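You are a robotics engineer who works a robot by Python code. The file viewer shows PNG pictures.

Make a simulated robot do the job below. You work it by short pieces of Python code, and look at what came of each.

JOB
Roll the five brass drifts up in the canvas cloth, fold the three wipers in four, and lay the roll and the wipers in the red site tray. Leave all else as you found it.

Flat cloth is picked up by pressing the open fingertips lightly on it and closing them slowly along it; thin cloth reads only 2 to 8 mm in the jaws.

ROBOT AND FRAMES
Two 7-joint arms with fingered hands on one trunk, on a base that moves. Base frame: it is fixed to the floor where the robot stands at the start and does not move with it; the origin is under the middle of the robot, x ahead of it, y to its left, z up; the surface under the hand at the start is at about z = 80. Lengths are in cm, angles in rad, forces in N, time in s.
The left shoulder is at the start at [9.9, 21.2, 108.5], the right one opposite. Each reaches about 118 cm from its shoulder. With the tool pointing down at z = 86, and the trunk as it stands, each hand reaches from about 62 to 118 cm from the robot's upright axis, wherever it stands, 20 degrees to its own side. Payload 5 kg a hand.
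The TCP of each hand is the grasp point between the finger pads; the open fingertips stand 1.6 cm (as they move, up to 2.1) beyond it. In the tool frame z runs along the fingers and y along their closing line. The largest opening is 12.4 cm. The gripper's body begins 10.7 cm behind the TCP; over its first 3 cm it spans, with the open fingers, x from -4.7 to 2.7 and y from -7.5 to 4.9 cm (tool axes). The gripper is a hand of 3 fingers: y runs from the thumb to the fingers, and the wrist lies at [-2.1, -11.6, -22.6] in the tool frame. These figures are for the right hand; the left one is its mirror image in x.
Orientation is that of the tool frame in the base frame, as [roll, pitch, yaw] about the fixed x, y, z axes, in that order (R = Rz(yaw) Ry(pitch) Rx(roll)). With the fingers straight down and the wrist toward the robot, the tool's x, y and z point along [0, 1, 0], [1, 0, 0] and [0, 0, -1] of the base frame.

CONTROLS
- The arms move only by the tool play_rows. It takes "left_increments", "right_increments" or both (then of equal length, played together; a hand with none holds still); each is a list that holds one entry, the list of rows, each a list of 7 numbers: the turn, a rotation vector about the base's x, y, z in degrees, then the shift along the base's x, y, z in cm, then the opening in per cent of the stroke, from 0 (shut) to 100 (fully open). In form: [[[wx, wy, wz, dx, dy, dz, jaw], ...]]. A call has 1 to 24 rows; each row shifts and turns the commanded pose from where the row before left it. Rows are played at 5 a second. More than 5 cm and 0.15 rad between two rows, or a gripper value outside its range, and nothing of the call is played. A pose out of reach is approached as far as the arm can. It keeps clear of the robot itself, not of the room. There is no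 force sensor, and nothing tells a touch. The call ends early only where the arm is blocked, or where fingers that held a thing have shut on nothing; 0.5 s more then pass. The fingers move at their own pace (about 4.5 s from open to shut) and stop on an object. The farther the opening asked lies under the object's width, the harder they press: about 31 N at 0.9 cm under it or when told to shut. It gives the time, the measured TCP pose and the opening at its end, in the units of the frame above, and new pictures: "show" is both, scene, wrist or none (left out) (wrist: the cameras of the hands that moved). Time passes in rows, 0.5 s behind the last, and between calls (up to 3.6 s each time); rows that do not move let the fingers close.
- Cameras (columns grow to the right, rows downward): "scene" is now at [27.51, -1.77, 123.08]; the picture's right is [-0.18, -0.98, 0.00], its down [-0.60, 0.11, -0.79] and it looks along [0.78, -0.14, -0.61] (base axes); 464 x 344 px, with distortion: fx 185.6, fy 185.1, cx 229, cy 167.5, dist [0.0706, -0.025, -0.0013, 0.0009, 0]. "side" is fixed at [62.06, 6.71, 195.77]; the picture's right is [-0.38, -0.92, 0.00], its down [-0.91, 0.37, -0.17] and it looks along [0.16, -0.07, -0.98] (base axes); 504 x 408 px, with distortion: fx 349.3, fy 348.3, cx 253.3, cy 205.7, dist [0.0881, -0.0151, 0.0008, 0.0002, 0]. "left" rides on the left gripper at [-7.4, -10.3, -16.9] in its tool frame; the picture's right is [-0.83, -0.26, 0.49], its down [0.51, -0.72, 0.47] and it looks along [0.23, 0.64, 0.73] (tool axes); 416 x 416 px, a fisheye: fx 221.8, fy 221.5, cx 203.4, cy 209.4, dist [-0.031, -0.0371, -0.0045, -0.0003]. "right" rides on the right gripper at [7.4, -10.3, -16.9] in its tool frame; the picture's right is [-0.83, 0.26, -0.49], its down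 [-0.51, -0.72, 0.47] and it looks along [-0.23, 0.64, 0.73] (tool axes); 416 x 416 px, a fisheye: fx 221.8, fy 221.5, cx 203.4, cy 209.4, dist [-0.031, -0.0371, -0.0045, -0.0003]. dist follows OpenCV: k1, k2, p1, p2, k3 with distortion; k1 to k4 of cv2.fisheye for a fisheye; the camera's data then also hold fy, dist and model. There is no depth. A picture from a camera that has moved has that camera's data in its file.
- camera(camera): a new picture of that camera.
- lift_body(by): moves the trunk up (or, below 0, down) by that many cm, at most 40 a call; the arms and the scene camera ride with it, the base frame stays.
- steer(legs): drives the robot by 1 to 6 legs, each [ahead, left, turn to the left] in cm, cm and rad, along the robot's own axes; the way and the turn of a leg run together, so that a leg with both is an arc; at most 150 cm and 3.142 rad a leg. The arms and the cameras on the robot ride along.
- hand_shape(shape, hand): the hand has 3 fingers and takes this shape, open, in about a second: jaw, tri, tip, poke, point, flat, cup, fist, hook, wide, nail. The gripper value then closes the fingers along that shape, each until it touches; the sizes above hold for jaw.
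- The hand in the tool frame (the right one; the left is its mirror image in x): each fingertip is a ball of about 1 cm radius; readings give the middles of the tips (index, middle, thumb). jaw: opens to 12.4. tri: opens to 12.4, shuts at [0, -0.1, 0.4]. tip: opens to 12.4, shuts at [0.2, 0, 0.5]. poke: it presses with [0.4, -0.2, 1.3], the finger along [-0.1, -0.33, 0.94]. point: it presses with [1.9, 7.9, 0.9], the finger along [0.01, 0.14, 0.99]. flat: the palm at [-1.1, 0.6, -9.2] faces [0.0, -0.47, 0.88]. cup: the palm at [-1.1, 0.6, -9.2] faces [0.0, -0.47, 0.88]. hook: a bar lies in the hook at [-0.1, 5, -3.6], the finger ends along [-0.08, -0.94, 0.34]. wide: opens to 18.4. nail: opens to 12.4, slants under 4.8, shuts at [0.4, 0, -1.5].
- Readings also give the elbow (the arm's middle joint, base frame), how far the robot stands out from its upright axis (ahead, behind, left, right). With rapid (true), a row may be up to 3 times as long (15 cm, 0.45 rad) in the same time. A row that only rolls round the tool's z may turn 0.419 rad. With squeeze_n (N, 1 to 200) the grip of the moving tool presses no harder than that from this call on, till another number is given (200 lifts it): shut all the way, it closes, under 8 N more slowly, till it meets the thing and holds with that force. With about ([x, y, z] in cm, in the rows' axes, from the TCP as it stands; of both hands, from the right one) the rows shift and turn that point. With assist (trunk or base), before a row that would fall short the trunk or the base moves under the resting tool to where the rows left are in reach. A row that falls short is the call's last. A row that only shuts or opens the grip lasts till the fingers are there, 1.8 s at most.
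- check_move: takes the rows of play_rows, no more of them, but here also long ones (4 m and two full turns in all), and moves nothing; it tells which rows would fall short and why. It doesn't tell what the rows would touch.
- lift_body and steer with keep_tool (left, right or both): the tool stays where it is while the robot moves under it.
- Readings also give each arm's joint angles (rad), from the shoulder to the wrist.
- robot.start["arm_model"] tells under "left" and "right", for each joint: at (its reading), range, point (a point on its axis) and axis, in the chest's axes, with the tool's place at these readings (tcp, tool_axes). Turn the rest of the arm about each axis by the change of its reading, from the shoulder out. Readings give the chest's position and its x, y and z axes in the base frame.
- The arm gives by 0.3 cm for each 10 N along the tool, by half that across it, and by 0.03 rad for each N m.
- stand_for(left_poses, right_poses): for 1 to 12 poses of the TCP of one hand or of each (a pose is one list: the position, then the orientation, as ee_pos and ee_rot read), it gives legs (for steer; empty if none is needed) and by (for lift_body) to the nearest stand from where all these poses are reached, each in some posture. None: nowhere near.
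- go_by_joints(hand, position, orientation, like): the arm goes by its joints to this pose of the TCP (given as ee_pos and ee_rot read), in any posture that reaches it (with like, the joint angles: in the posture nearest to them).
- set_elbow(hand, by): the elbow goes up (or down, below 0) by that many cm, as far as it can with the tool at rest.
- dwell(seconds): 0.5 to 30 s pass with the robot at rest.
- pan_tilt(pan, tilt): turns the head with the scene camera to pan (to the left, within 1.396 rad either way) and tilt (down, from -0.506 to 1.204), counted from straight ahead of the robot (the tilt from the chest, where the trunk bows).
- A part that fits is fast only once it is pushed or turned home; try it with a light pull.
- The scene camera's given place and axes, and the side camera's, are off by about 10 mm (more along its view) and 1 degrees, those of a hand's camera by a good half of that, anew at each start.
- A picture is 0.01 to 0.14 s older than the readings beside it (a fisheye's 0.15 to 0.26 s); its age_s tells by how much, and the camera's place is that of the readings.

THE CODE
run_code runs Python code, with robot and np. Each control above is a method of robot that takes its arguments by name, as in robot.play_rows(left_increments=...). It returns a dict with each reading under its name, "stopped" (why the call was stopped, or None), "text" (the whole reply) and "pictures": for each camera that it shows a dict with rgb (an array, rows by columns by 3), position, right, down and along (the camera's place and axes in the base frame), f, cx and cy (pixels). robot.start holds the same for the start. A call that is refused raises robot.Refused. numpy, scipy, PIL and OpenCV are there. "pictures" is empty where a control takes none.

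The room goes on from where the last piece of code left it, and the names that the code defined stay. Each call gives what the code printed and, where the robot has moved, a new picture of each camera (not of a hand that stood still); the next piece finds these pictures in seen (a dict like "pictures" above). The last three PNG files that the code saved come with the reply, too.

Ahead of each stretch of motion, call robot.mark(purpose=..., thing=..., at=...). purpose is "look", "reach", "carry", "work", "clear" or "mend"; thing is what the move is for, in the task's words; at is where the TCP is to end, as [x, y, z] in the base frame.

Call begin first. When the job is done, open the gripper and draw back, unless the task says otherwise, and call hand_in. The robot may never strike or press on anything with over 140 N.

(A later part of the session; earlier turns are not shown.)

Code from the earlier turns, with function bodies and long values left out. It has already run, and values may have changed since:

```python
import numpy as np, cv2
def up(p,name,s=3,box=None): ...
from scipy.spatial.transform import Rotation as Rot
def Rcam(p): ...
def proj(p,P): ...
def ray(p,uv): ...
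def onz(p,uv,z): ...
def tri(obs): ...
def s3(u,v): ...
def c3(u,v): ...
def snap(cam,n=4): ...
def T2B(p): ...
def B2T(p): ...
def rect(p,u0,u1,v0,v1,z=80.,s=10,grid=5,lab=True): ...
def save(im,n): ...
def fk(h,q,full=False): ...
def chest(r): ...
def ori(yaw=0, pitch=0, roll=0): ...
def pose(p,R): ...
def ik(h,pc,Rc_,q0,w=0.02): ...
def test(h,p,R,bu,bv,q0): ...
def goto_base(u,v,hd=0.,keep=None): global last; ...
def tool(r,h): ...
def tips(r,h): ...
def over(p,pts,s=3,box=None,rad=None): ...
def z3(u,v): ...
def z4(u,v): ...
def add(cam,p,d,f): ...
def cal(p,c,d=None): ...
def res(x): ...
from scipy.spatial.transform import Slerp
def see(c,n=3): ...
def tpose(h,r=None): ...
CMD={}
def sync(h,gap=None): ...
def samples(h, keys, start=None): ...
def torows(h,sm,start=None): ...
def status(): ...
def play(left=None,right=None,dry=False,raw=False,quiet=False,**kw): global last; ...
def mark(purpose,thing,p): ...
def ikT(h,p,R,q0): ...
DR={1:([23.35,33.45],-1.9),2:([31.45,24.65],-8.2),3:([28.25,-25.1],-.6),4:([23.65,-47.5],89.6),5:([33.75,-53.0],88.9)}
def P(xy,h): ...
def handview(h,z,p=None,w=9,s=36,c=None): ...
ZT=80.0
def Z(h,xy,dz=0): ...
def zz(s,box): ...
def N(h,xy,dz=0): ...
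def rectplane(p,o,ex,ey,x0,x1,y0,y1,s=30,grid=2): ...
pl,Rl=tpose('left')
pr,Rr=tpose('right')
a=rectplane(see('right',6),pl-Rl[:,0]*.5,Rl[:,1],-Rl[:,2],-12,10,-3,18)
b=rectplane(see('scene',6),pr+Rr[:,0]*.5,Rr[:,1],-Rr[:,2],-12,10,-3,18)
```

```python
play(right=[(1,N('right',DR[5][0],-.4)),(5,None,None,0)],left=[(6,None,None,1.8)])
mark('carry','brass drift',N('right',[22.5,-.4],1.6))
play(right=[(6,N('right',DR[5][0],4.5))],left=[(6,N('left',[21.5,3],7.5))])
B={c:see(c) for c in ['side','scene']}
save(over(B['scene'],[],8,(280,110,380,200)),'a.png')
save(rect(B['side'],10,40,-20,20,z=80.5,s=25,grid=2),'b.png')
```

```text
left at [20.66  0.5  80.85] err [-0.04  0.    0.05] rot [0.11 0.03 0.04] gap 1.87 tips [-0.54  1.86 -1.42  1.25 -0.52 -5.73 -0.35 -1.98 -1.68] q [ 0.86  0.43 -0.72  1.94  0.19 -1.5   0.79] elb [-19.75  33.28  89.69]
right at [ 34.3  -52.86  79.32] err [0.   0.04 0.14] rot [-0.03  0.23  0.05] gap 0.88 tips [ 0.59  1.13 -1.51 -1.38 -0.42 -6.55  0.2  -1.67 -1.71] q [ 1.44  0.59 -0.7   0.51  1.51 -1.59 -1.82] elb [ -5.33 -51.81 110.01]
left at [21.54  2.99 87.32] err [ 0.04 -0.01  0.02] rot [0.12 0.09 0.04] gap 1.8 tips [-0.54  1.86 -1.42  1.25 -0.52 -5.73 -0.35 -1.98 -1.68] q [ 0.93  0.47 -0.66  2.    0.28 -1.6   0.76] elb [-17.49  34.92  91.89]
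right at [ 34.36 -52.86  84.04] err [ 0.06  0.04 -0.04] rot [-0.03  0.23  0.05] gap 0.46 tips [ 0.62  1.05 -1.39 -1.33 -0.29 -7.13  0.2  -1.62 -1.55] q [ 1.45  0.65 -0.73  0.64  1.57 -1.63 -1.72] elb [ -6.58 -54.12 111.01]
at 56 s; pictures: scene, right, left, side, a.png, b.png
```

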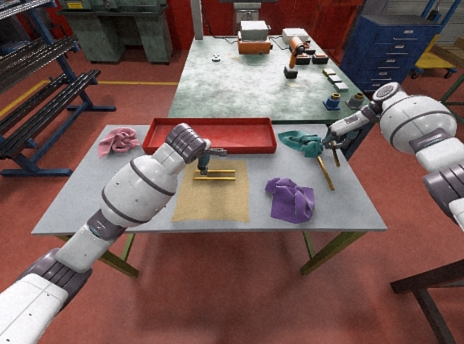

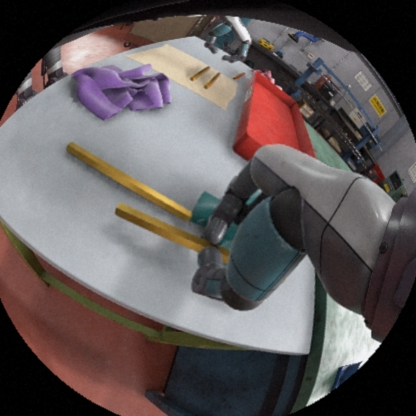

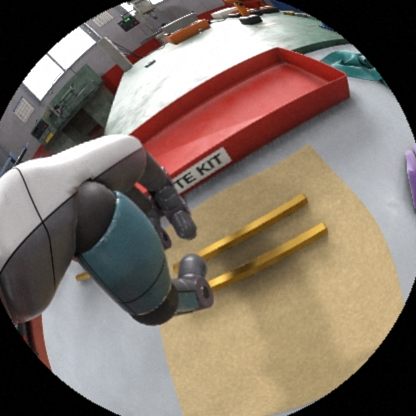

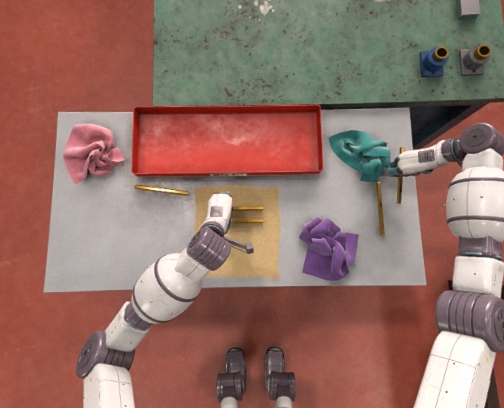

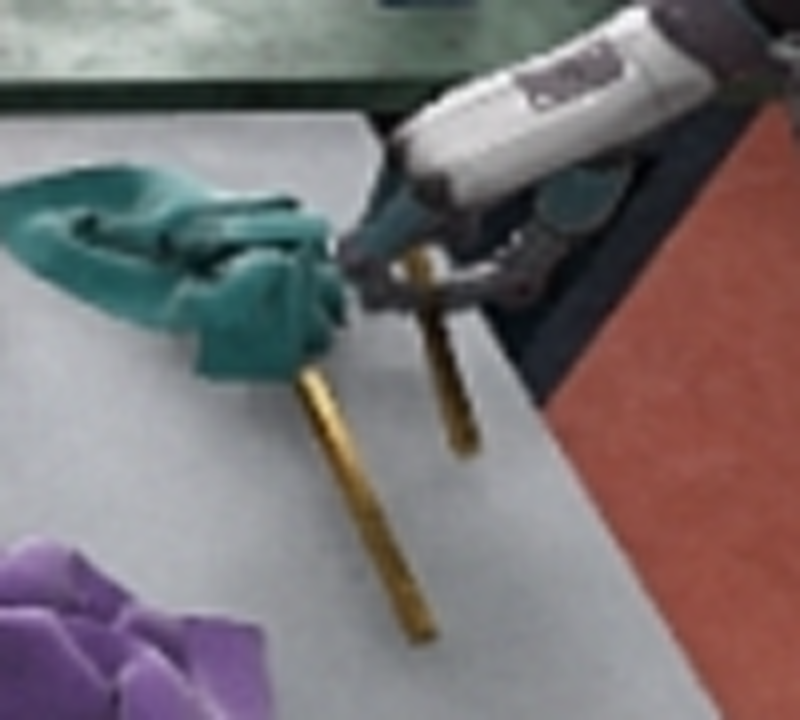

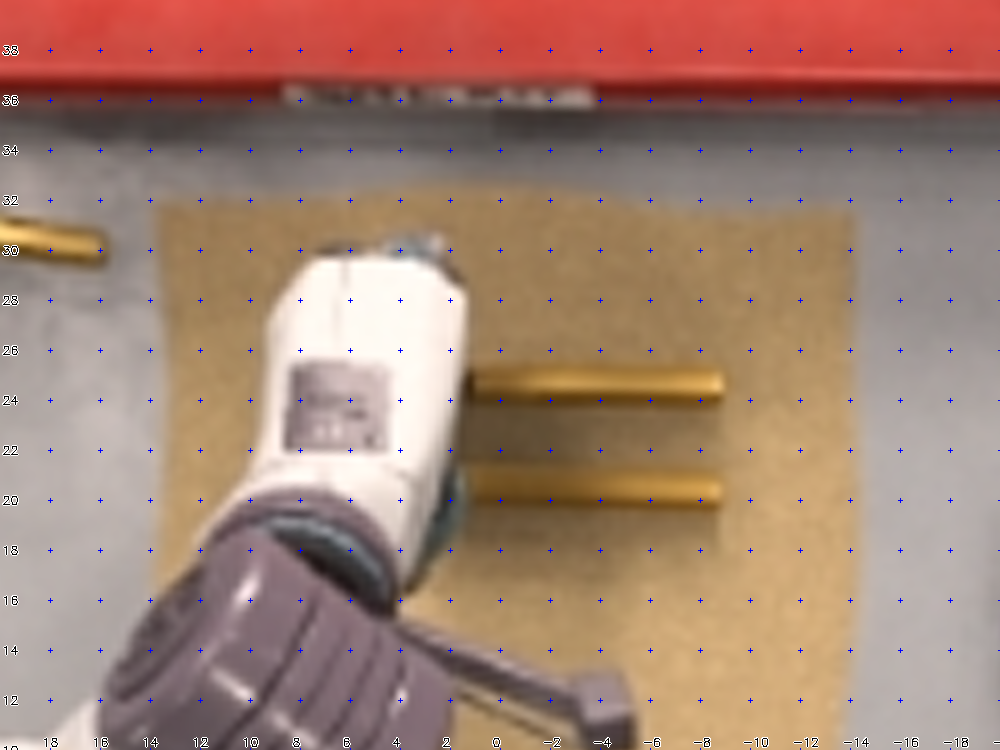

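```python
ZC={'left':81.92,'right':81.70}
kr=[(5,N('right',[31,-48],8.5),ori(78)),(10,N('right',[26,-22],8.5),ori(20)),(9,N('right',[22.65,-.4],4.0),ori(-1))]
kl=[(11,Z('left',[27,23],6),ori(-8.2),9.0),(8,Z('left',[27.8,25.3],2.6)),(5,None)]
play(left=kl,right=kr)
B={c:see(c) for c in ['left','right']}
save(np.hstack([handview(h,ZT+.6,B[h],w=11,s=30) for h in ['left','right']]),'a.png')
pl,Rl=tpose('left')
save(rectplane(see('right',6),pl,Rl[:,1],-Rl[:,2],-12,12,-6,16),'b.png')
```

```text
left at [27.83 25.32 84.48] err [ 0.03  0.02 -0.04] rot [-0.2  -0.18  0.1 ] gap 8.98 tips [ 0.02  5.47  0.54  1.25 -0.52 -5.73 -0.12 -5.6   0.43] q [ 0.87  0.76 -0.46  1.77  0.67 -1.22  0.36] elb [-22.85  47.24  97.91]
right at [22.76 -0.34 83.58] err [0.11 0.06 0.  ] rot [0.   0.02 0.06] gap 0.44 tips [ 0.62  1.05 -1.39 -1.33 -0.29 -7.13  0.2  -1.62 -1.55] q [ 1.06  0.28 -0.92  1.81  0.17 -1.59  0.95] elb [-11.94 -37.61  92.59]
at 62 s; pictures: scene, right, left, side, a.png, b.png
```

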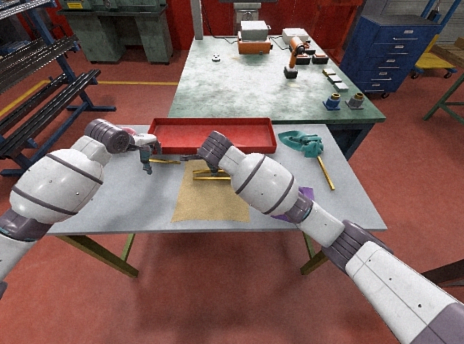

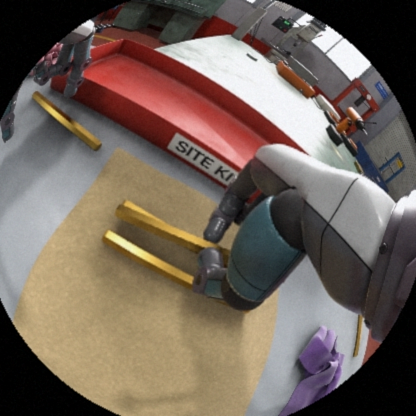

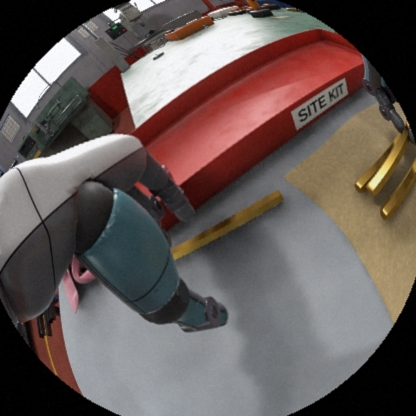

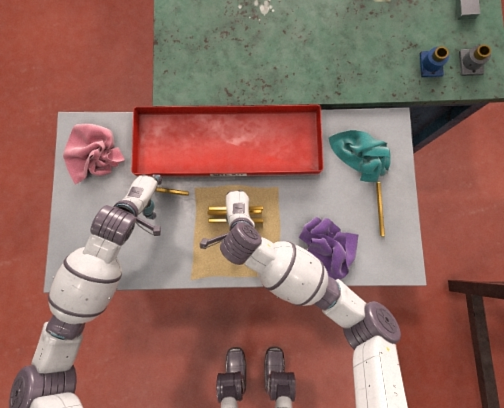

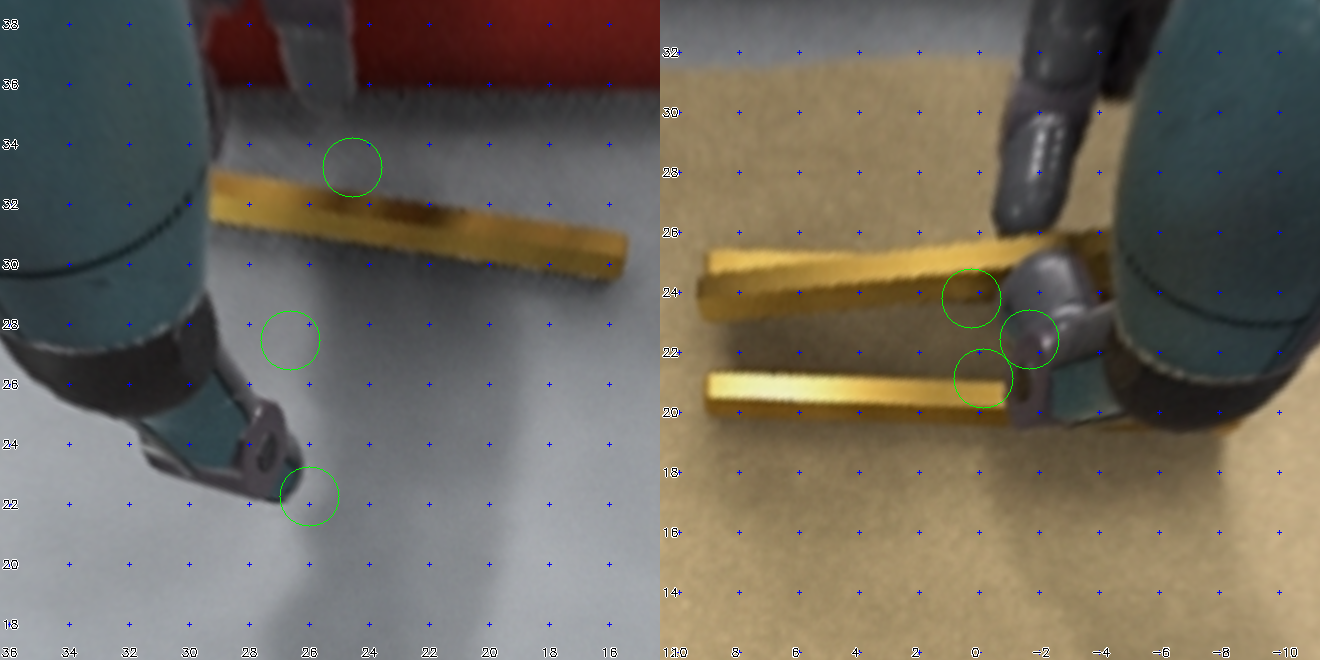

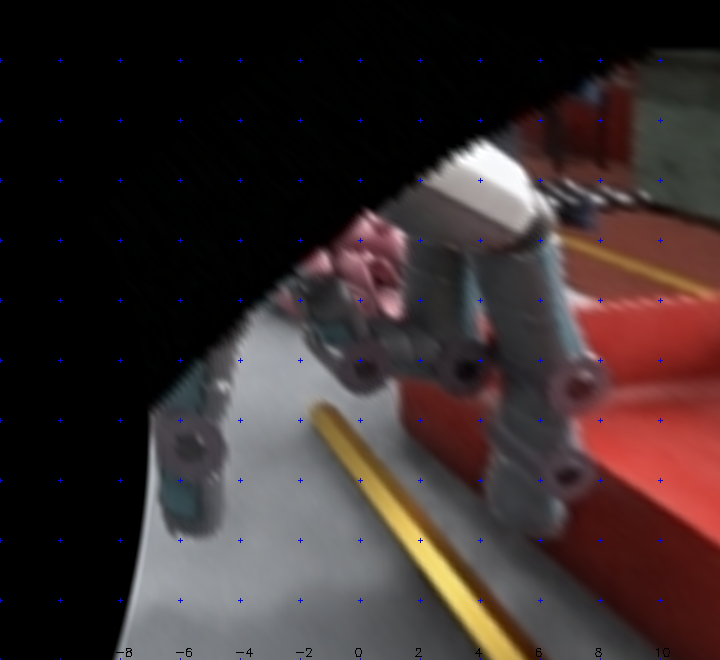

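```python
mark('work','brass drift by the tray',Z('left',[26,25.6],.2))
kl=[(3,Z('left',[27.5,25.35],.7)),(2,Z('left',[26.8,25.45],.25)),(7,Z('left',[26.0,25.55],.25),None,5.2),(5,Z('left',[27.8,25.3],.25),None,2.6)]
kr=[(5,N('right',[22.6,-.4],1.65)),(2,None),(5,None,None,1.8),(5,N('right',[22.8,-2],6))]
play(left=kl,right=kr)
B={c:see(c) for c in ['left','right']}
save(np.hstack([handview(h,ZT+.6,B[h],w=11,s=30) for h in ['left','right']]),'a.png')
```

```text
left at [27.75 25.31 82.1 ] err [-0.05  0.01 -0.07] rot [-0.2  -0.18  0.1 ] gap 2.82 tips [-0.49  2.22 -1.49  1.33 -0.51 -5.7  -0.31 -2.57 -1.72] q [ 0.84  0.75 -0.47  1.75  0.65 -1.18  0.36] elb [-23.42  46.79  97.1 ]
right at [22.89 -1.93 85.67] err [0.09 0.07 0.09] rot [-0.   -0.09  0.11] gap 1.8 tips [ 0.54  1.87 -1.36 -1.29 -0.36 -5.67  0.38 -1.99 -1.67] q [ 1.07  0.3  -0.9   1.84  0.2  -1.62  0.93] elb [-11.58 -38.77  93.21]
Traceback (most recent call last):
  File "code29", line 7, in <module>
    save(np.hstack([handview(h,ZT+.6,B[h],w=11,s=30) for h in ['left','right']]),'a.png')
         ~~~~~~~~~^^^^^^^^^^^^^^^^^^^^^^^^^^^^^^^^^^^^^^^^^^^^^^^^^^^^^^^^^^^^^^
ValueError: all the input array dimensions except for the concatenation axis must match exactly, but along dimension 0, the array at index 0 has size 660 and the array at index 1 has size 659
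at 65 s; pictures: scene, right, left, side
```

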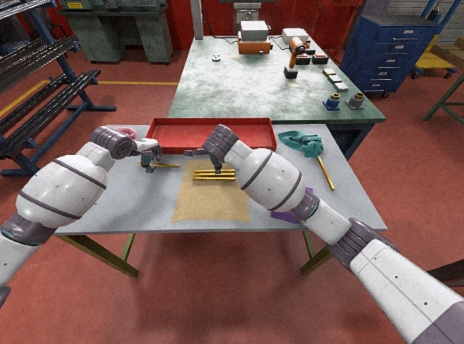

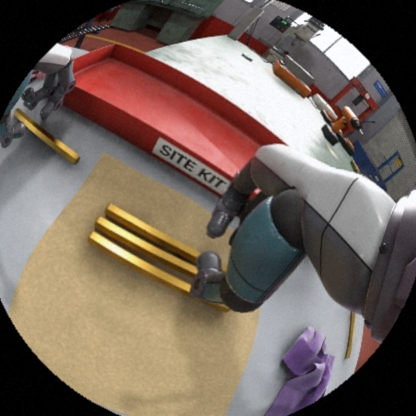

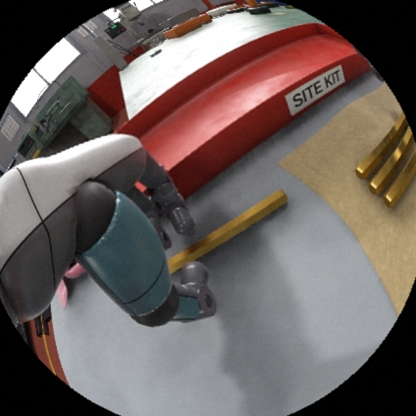

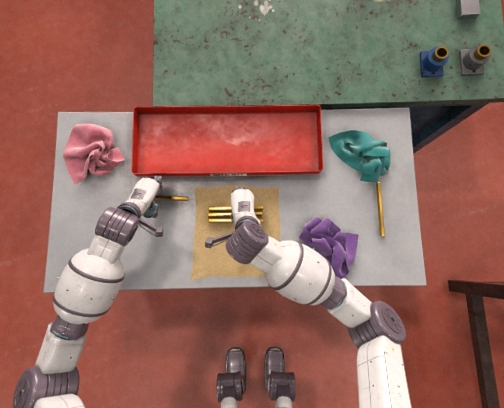

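```python
def rect(p,u0,u1,v0,v1,z=80.,s=10,grid=5):
    H=int(round((u1-u0)*s));W=int(round((v1-v0)*s))
    uu=u1-(np.arange(H)+.5)/s;vv=v1-(np.arange(W)+.5)/s
    U,V=np.meshgrid(uu,vv,indexing='ij')
    q=proj(p,T2B(np.stack([U.ravel(),V.ravel(),np.full(U.size,z)],1))).reshape(H,W,2).astype(np.float32)
    im=cv2.remap(p['rgb'],q[...,0],q[...,1],cv2.INTER_CUBIC)
    def txt(t,o): cv2.putText(im,t,o,cv2.FONT_HERSHEY_SIMPLEX,.4,(255,255,255),2);cv2.putText(im,t,o,cv2.FONT_HERSHEY_SIMPLEX,.4,(0,0,0),1)
    if grid:
        us=np.arange(np.ceil(u0/grid)*grid,u1,grid)+0.;vs=np.arange(np.ceil(v0/grid)*grid,v1,grid)+0.
        for u in us:
            y=int((u1-u)*s)
            for v in vs: cv2.drawMarker(im,(int((v1-v)*s),y),(0,0,255),cv2.MARKER_CROSS,5,1)
            txt('%g'%u,(2,y+4))
        for v in vs: txt('%g'%v,(int((v1-v)*s)-8,H-4))
    return im
save(np.hstack([handview(h,80.45,B[h],w=11,s=30) for h in ['left','right']]),'a.png')
save(rect(see('side'),10,40,-55,40,z=80.3,s=15,grid=2),'b.png')
```

```text
at 65 s; pictures: a.png, b.png
```

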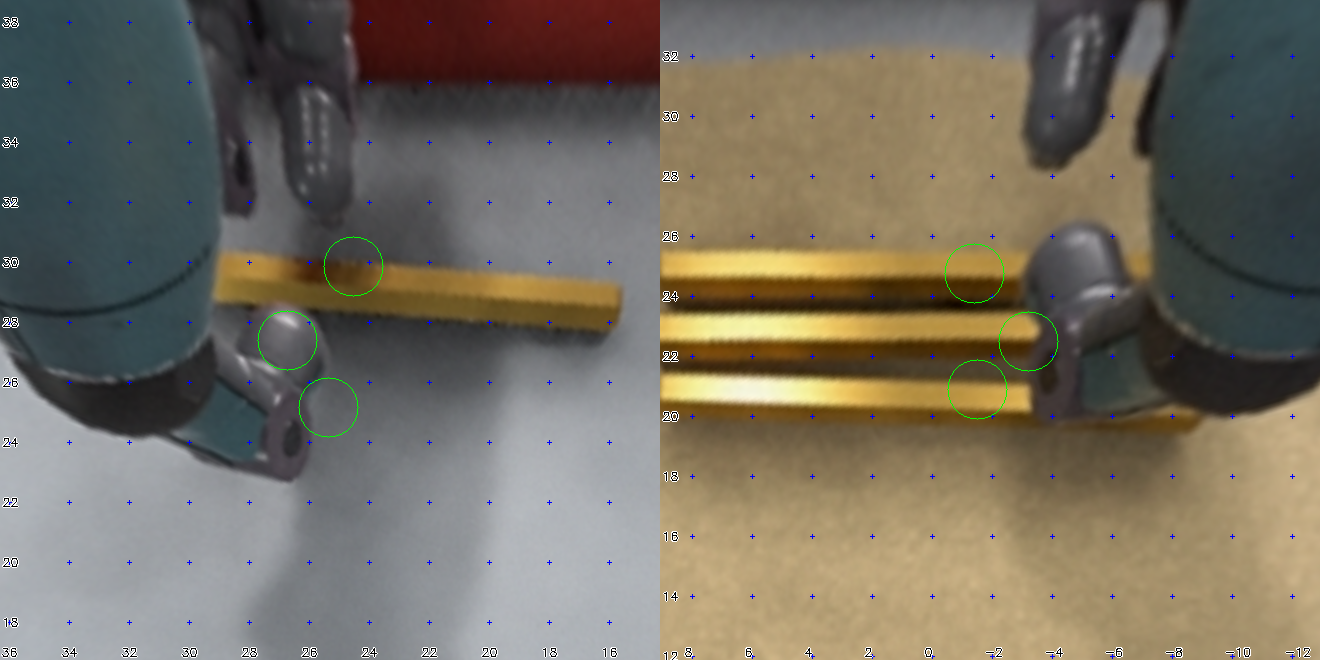

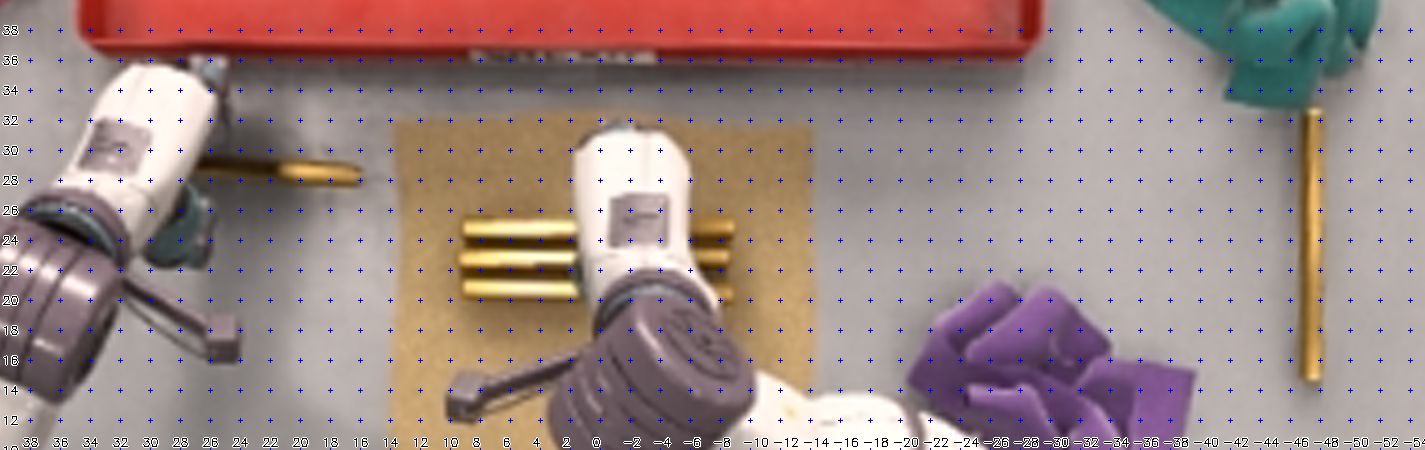

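```python
mark('reach','brass drift',N('right',DR[4][0],-.3))
kl=[(14,None,None,2.6),(4,Z('left',[28.7,25.2],-.2),ori(-4.7)),(5,N('left',[28.65,25.2],-.25))]
kr=[(8,N('right',[25,-26],9),ori(42),2.6),(8,N('right',DR[4][0],5.5),ori(DR[4][1])),(7,N('right',DR[4][0],-.35))]
play(left=kl,right=kr)
B={c:see(c) for c in ['left','right']}
save(np.hstack([handview(h,80.45,B[h],w=11,s=30) for h in ['left','right']]),'a.png')
```

```text
left at [28.72 25.25 79.79] err [0.07 0.05 0.24] rot [ 0.19 -0.51 -0.14] gap 2.66 tips [-0.49  2.22 -1.49  1.3  -0.36 -5.69 -0.3  -2.42 -1.71] q [ 0.84  0.71 -0.47  1.71  0.58 -1.16  0.4 ] elb [-23.11  45.4   95.89]
right at [ 24.12 -47.47  79.35] err [0.07 0.03 0.12] rot [-0.03 -0.11  0.21] gap 2.55 tips [ 0.49  2.31 -1.53 -1.29 -0.36 -5.67  0.29 -2.36 -1.66] q [ 1.13  0.85 -0.69  1.2   1.67 -1.47 -1.49] elb [-17.9  -61.43 105.3 ]
at 70 s; pictures: scene, right, left, side, a.png
```

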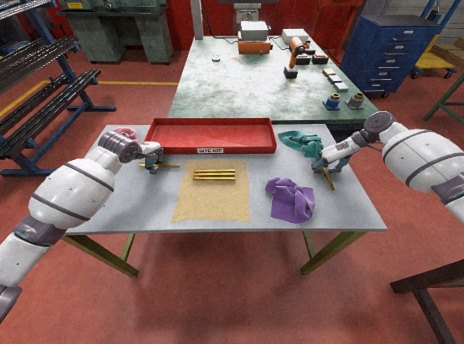

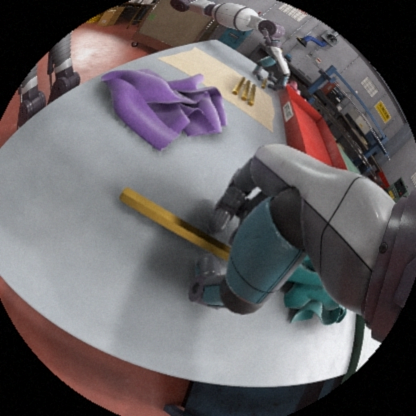

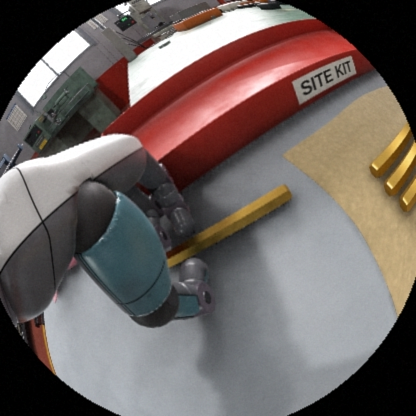

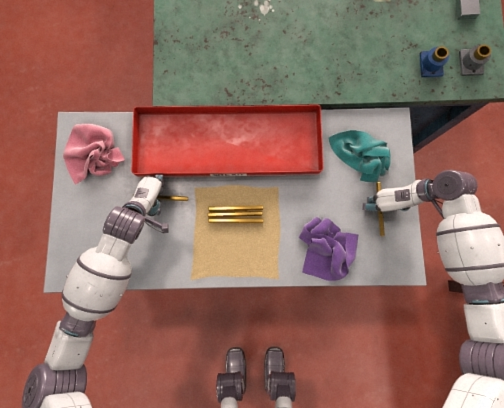

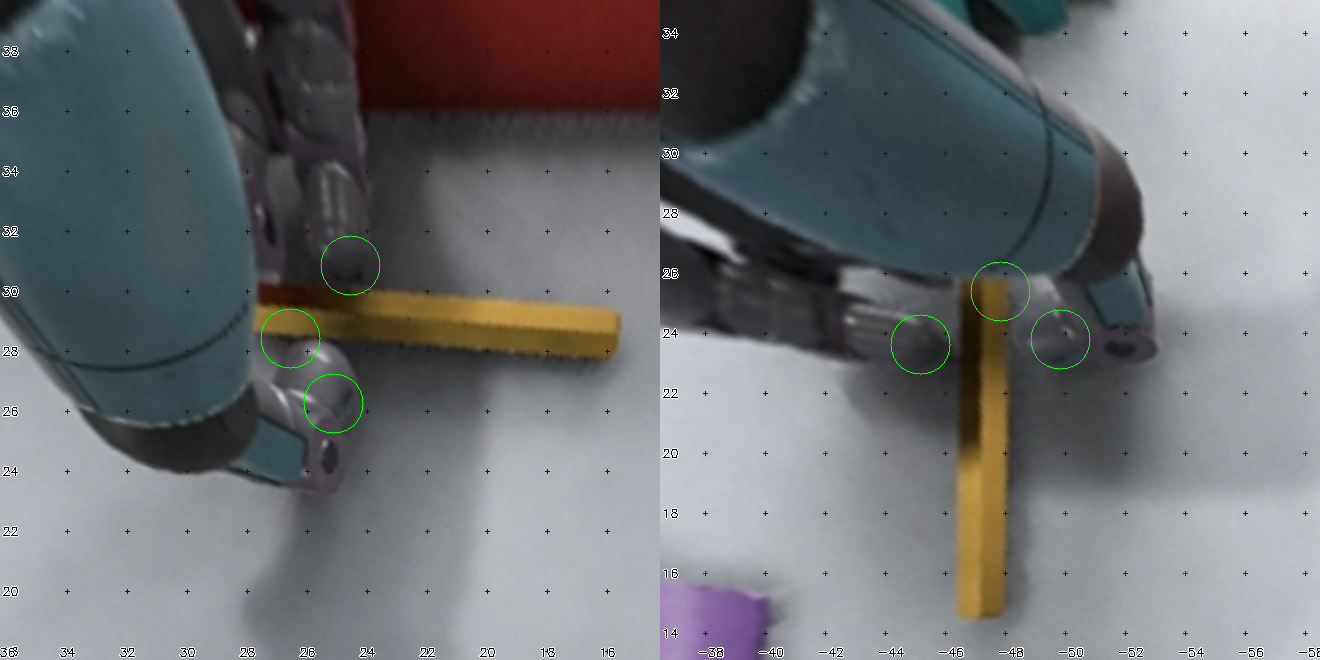

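```python
play(left=[(6,None,None,0)],right=[(6,None,None,0)],quiet=True)
mark('carry','brass drift',N('left',[21.85,.5],1.7))
play(left=[(6,N('left',[28.2,25.2],4.6)),(12,N('left',[21.85,.5],4.8),ori(-.5)),(5,N('left',[21.85,.5],1.75))],right=[(6,N('right',DR[4][0],4.4)),(5,N('right',[25,-45],8),ori(80)),(12,N('right',[27,-32],8.5),ori(25))])
save(handview('left',80.6,w=11,s=30),'a.png')
```

```text
left at [21.94  0.54 81.5 ] err [ 0.09  0.04 -0.05] rot [ 0.11 -0.09 -0.16] gap 0.48 tips [-0.66  1.25 -1.36  1.24 -0.33 -7.08 -0.26 -1.52 -1.61] q [ 0.87  0.42 -0.7   1.92  0.2  -1.5   0.76] elb [-19.09  32.69  89.81]
right at [ 27.14 -31.89  88.19] err [0.14 0.11 0.11] rot [ 0.19 -0.14  0.01] gap 0.53 tips [ 0.56  1.2  -1.38 -1.09 -0.29 -7.03  0.27 -1.47 -1.57] q [ 1.06  0.86 -0.7   1.79  0.93 -1.13  0.2 ] elb [-19.8  -61.72 104.01]
at 78 s; pictures: scene, right, left, side, a.png
```

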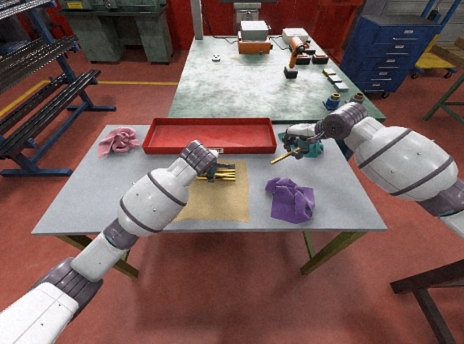

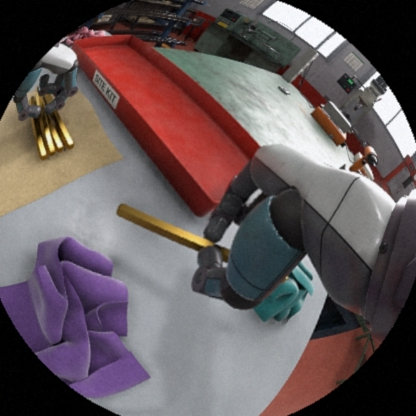

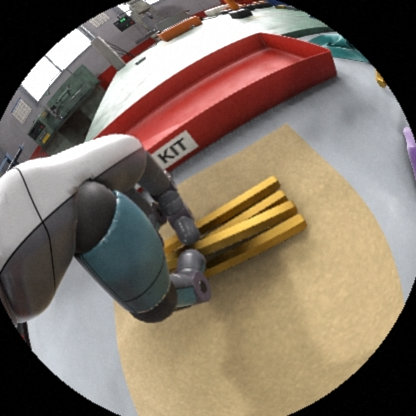

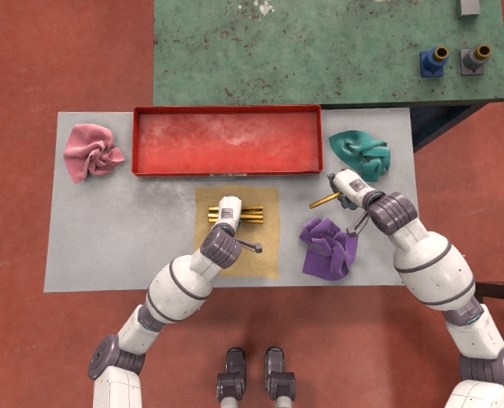

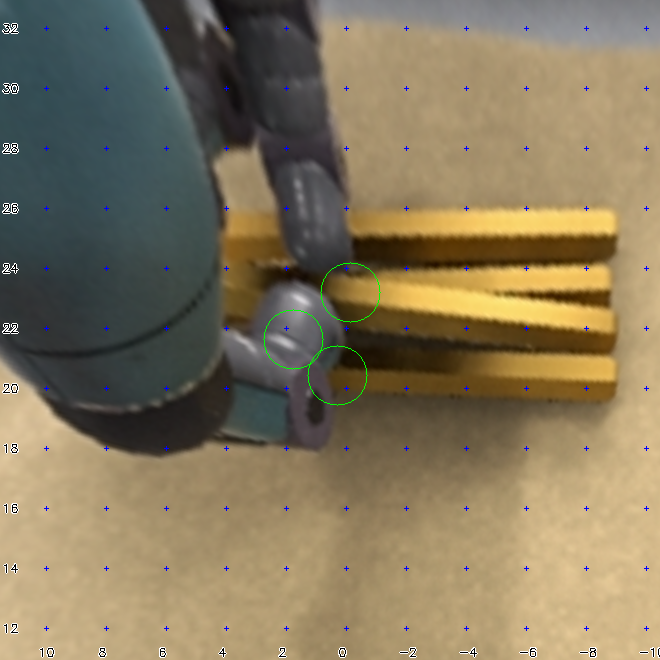

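```python
mark('clear','brass drift',N('left',[25,25],10))
play(left=[(2,N('left',[21.85,.5],1.5)),(4,None,None,2.0)],quiet=True)
mark('carry','brass drift',N('right',[23.9,-.4],2.4))
play(left=[(3,N('left',[22,2],5.5),None,2.0),(10,N('left',[25,25],10),ori(-1.3),5)],right=[(5,N('right',[26,-26],8),ori(15)),(11,N('right',[23.9,-.5],5),ori(-.5)),(5,N('right',[23.9,-.5],2.4))])
save(handview('right',80.8,w=11,s=30),'a.png')
```

```text
left at [24.98 25.04 89.76] err [-0.02  0.04 -0.04] rot [0.23 0.09 0.13] gap 4.95 tips [-0.32  3.45 -1.26  1.21 -0.41 -5.72 -0.29 -3.62 -1.52] q [ 0.85  0.76 -0.39  1.92  0.6  -1.4   0.51] elb [-23.23  47.39  97.8 ]
right at [23.98 -0.46 82.05] err [0.08 0.04 0.07] rot [ 0.06 -0.02  0.24] gap 0.48 tips [ 0.56  1.2  -1.38 -1.09 -0.29 -7.03  0.27 -1.47 -1.57] q [ 1.08  0.3  -0.95  1.76  0.2  -1.53  0.97] elb [-11.27 -38.23  93.3 ]
at 85 s; pictures: scene, right, left, side, a.png
```

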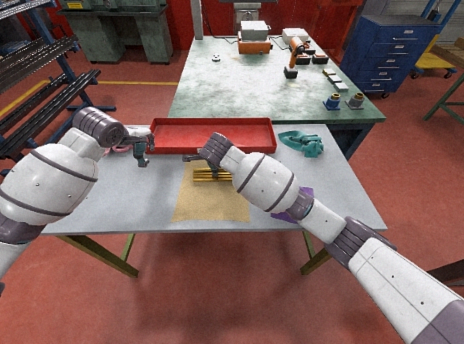

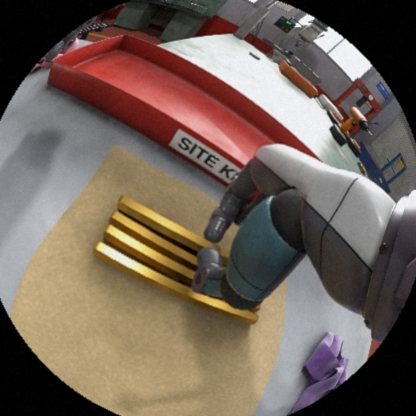

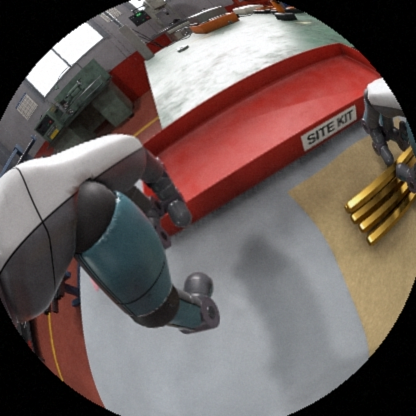

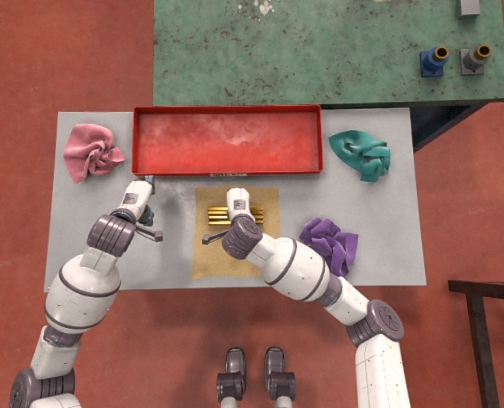

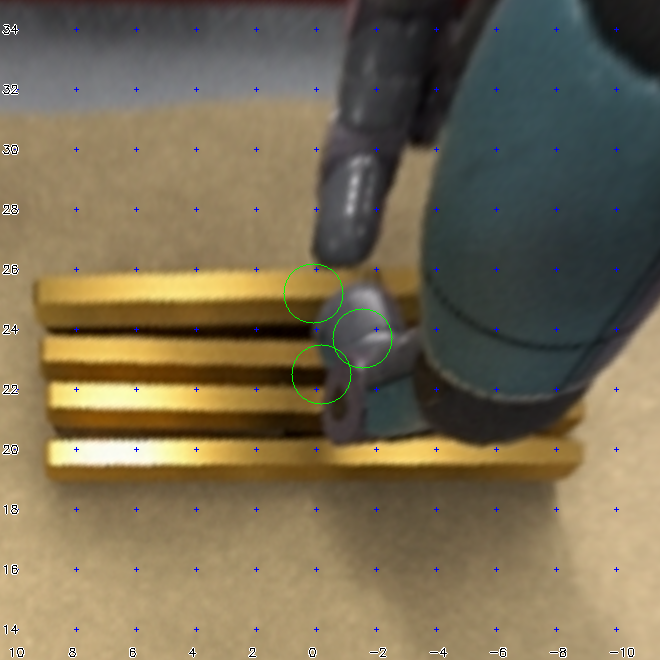

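```python
mark('carry','brass drift',N('right',[22.5,-.5],1.9))
play(right=[(2,N('right',[23.2,-.5],3.0)),(3,N('right',[22.5,-.5],1.95)),(1,None),(4,None,None,2.0)])
mark('clear','brass drift',N('right',[24,-12,],10))
play(right=[(3,N('right',[22.6,-1.5],6)),(5,N('right',[24.5,-13],10),ori(-1.3))],left=[(8,N('left',[24.5,14],10))])
last=robot.hand_shape(shape='jaw',hand='right');last=robot.hand_shape(shape='jaw',hand='left')
CMD['left'][2]=CMD['right'][2]=12.4;status()
B={c:see(c) for c in ['left','right','side']}
save(np.hstack([rect(B[h],0,38,-18,18,z=80.2,s=18,grid=2) for h in ['left','right']]),'a.png')
```

```text
left at [24.97 25.04 89.77] err [-0.03  0.04 -0.03] rot [0.23 0.09 0.13] gap 4.95 tips [-0.32  3.45 -1.26  1.21 -0.41 -5.72 -0.29 -3.62 -1.52] q [ 0.85  0.76 -0.39  1.92  0.6  -1.4   0.51] elb [-23.23  47.39  97.8 ]
right at [22.59 -0.48 81.58] err [0.09 0.02 0.05] rot [-0.   -0.02  0.24] gap 2.0 tips [ 0.47  2.01 -1.44 -1.24 -0.43 -5.7   0.26 -2.06 -1.67] q [ 1.06  0.3  -0.96  1.79  0.18 -1.54  0.98] elb [-12.07 -38.64  92.71]
left at [24.51 14.03 89.79] err [ 0.01  0.03 -0.01] rot [ 0.29 -0.03  0.13] gap 4.95 tips [-0.32  3.45 -1.26  1.21 -0.41 -5.72 -0.29 -3.62 -1.52] q [ 0.92  0.61 -0.51  1.97  0.45 -1.52  0.62] elb [-19.21  41.22  94.9 ]
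right at [ 24.61 -12.96  89.63] err [0.11 0.04 0.05] rot [-0.   -0.09  0.13] gap 2.0 tips [ 0.47  2.01 -1.44 -1.24 -0.43 -5.7   0.26 -2.06 -1.67] q [ 1.09  0.49 -0.81  1.93  0.36 -1.59  0.88] elb [-12.61 -47.45  96.51]
left at [24.5  14.06 89.78] err [ 0.    0.06 -0.02] rot [ 0.23 -0.03  0.13] gap 11.51 tips [-0.82  7.08  0.47  1.62  6.81  0.52 -0.06 -7.16  0.25] q [ 0.92  0.61 -0.51  1.97  0.45 -1.51  0.62] elb [-19.21  41.22  94.9 ]
right at [ 24.58 -12.98  89.63] err [0.08 0.02 0.05] rot [-0.   -0.09  0.13] gap 12.36 tips [ 0.94  7.15  0.37 -1.5   7.17  0.46  0.   -7.28  0.23] q [ 1.09  0.5  -0.81  1.93  0.36 -1.59  0.88] elb [-12.67 -47.56  96.5 ]
at 92 s; pictures: scene, right, left, side, a.png
```

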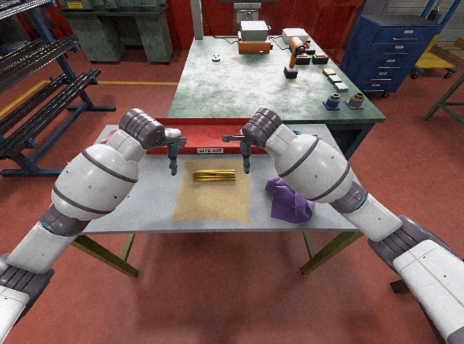

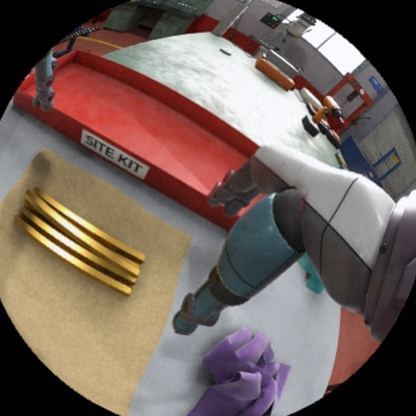

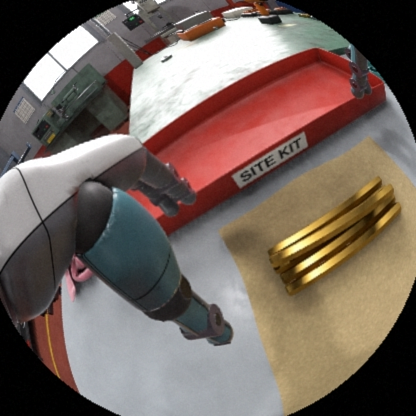

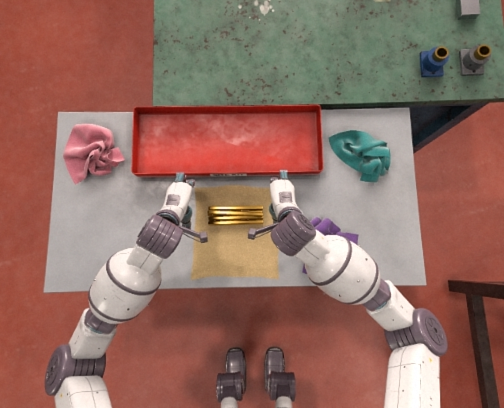

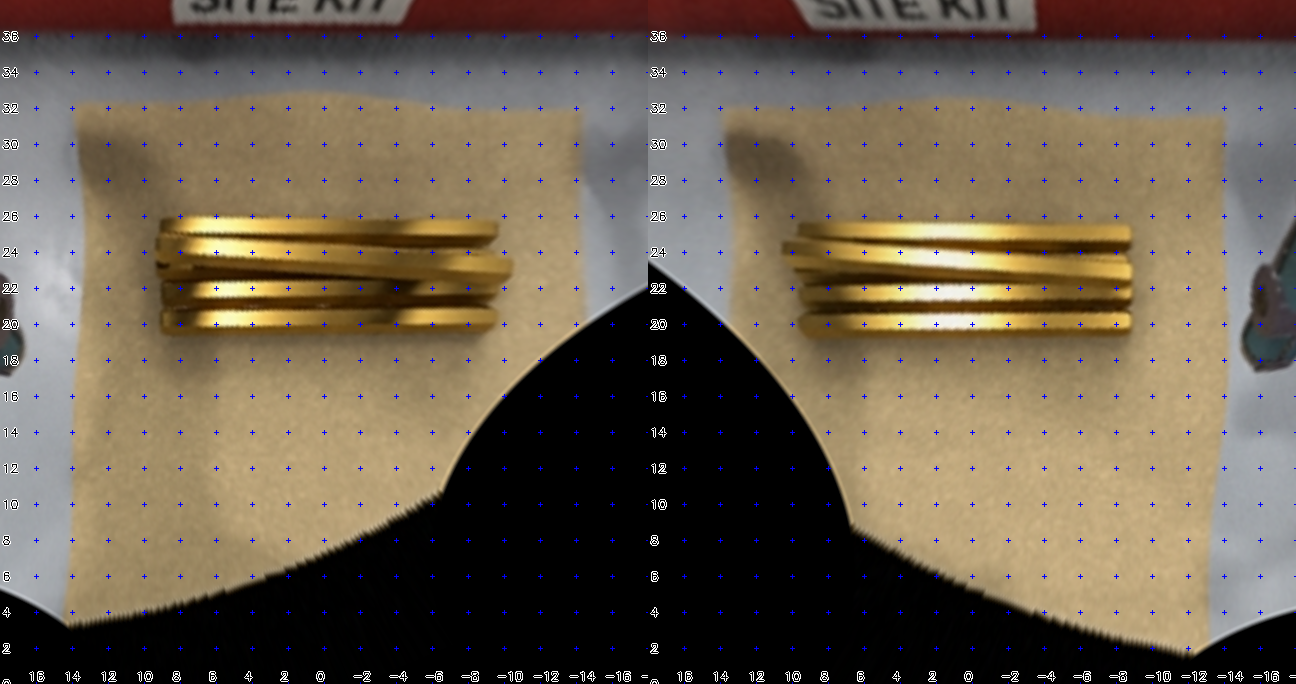

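```python
mark('reach','canvas cloth, far corners',Z('right',[30.6,-10.5],.2))
kl=[(13,Z('left',[30.5,11],5.5),ori(-91),3.6),(6,Z('left',[31.1,10.2],.9))]
kr=[(13,Z('right',[30,-11],5.5),ori(89),3.6),(6,Z('right',[30.6,-10.5],.9))]
play(left=kl,right=kr,squeeze_n=200)
B={c:see(c) for c in ['left','right']}
save(np.hstack([handview(h,80.2,B[h],w=9,s=36) for h in ['left','right']]),'a.png')
```

```text
left at [31.15 10.27 82.82] err [ 0.05  0.07 -0.  ] rot [ 0.2  -0.12 -0.13] gap 3.56 tips [-0.77  2.66  0.55  1.62  2.9   0.48 -0.01 -2.9   0.33] q [ 1.23  0.5  -0.69  1.24  1.41 -1.47 -1.18] elb [ -8.22  36.18 101.3 ]
right at [ 30.67 -10.46  82.64] err [0.07 0.04 0.04] rot [-0.09  0.12 -0.05] gap 3.59 tips [ 0.74  2.83  0.54 -1.48  2.84  0.58  0.02 -2.95  0.44] q [ 1.31  0.43 -0.9   1.27  1.43 -1.31 -1.  ] elb [ -5.55 -44.36 102.58]
at 96 s; pictures: scene, right, left, side, a.png
```

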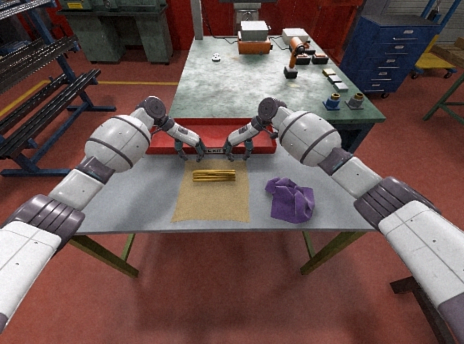

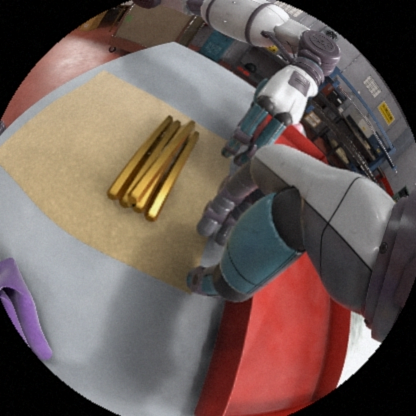

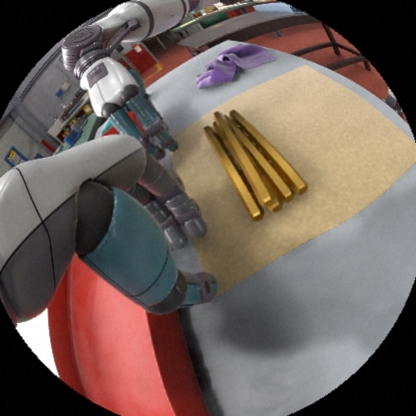

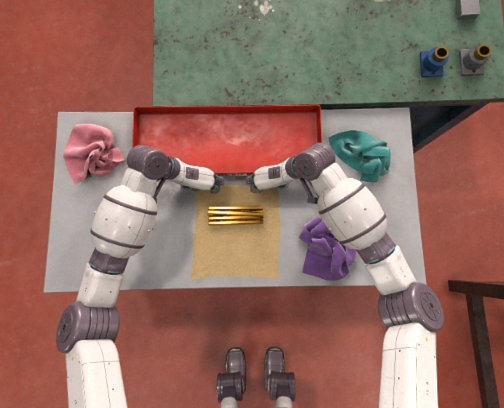

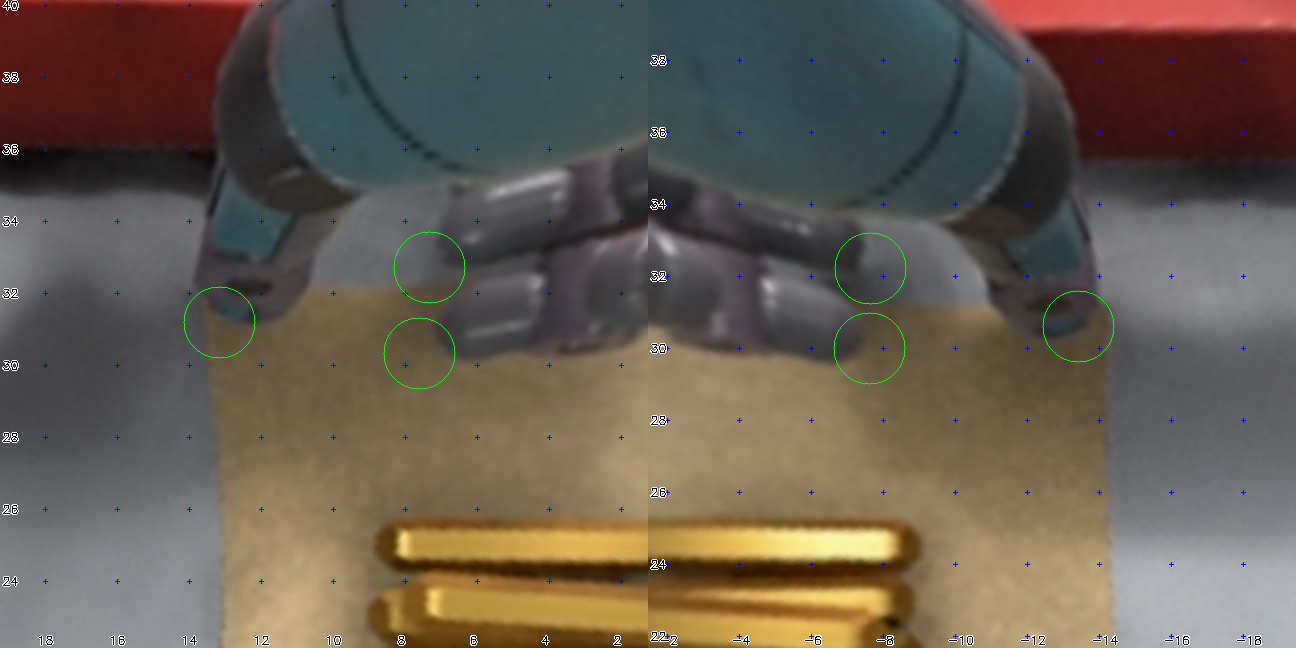

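```python
play(left=[(3,Z('left',[31.0,9.9],-.05),ori(-91,1.5))],right=[(3,Z('right',[30.4,-10.3],-.05),ori(89,1.2))])
```

```text
left at [31.05  9.98 82.03] err [0.05 0.08 0.16] rot [ 0.37 -0.18 -0.18] gap 3.59 tips [-0.77  2.66  0.55  1.62  2.9   0.48 -0.01 -2.9   0.33] q [ 1.21  0.49 -0.68  1.23  1.42 -1.46 -1.2 ] elb [ -8.47  35.99 100.8 ]
right at [ 30.48 -10.29  81.71] err [0.08 0.01 0.06] rot [-0.3   0.12 -0.05] gap 3.59 tips [ 0.74  2.83  0.54 -1.48  2.84  0.58  0.02 -2.95  0.44] q [ 1.29  0.42 -0.89  1.26  1.44 -1.3  -1.02] elb [ -5.93 -44.19 101.99]
at 97 s; pictures: scene, right, left, side
```

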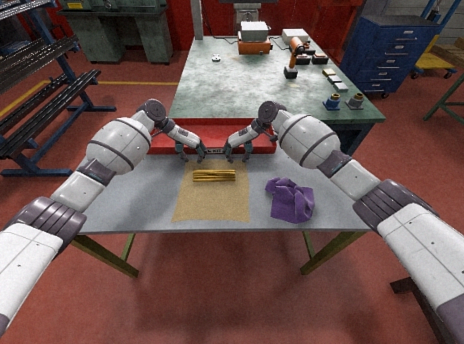

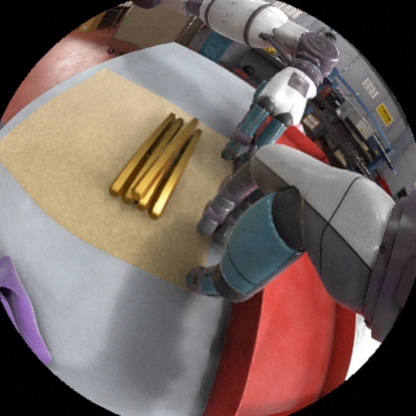

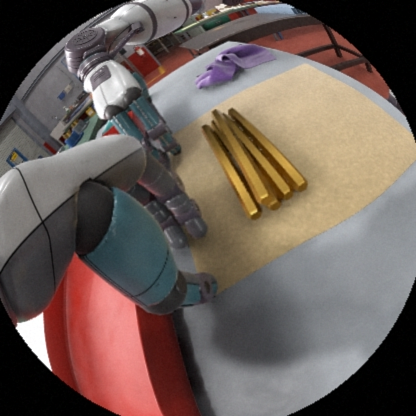

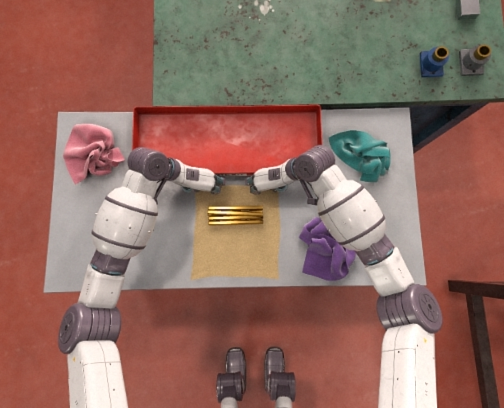

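```python
def line(h,n,p1,R1=None,g1=None,start=None):
    p,R,g=start or CMD[h];R1=R if R1 is None else R1;g1=g if g1 is None else g1;p1=p if p1 is None else np.array(p1,float)
    sl=Slerp([0,1],Rot.from_matrix([R,R1]))
    return [[p+(p1-p)*t,sl(t).as_matrix(),g+(g1-g)*t] for t in np.arange(1,n+1)/n]
def chain(h,*segs):
    out=[]
    for s in segs: out+=line(h,*(list(s)+[None]*3)[:4],start=out[-1] if out else None)
    return out
mark('work','canvas cloth, far corners',Z('right',[30.4,-8.7],-.2))
play(left=chain('left',(1,Z('left',[31.0,9.9],-.1)),(10,Z('left',[31.0,8.3],-.1),None,0),(4,None)),right=chain('right',(1,Z('right',[30.4,-10.3],-.22)),(10,Z('right',[30.4,-8.7],-.22),None,0),(4,None)),raw=True)
def hands(s=4):
    global B
    B={c:see(c) for c in ['left','right']}
    save(np.hstack([over(B['left'],[],s,(130,140,320,350)),over(B['right'],[],s,(90,140,280,350))]),'a.png')
hands()
```

```text
left at [31.01  8.34 81.94] err [0.01 0.04 0.12] rot [ 0.2  -0.18 -0.13] gap 0.22 tips [-0.92  1.19  0.45  1.66  0.65  0.17  0.23 -0.04  0.02] q [ 1.22  0.48 -0.68  1.24  1.41 -1.45 -1.18] elb [ -8.27  35.19 100.41]
right at [30.46 -8.69 81.55] err [0.06 0.01 0.07] rot [-0.3   0.12 -0.05] gap 0.0 tips [ 0.87  0.46  0.48 -1.4   0.1   0.43 -0.12 -0.55  0.38] q [ 1.3   0.41 -0.92  1.26  1.44 -1.28 -1.  ] elb [ -5.42 -43.57 102.08]
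at 103 s; pictures: scene, right, left, side, a.png
```

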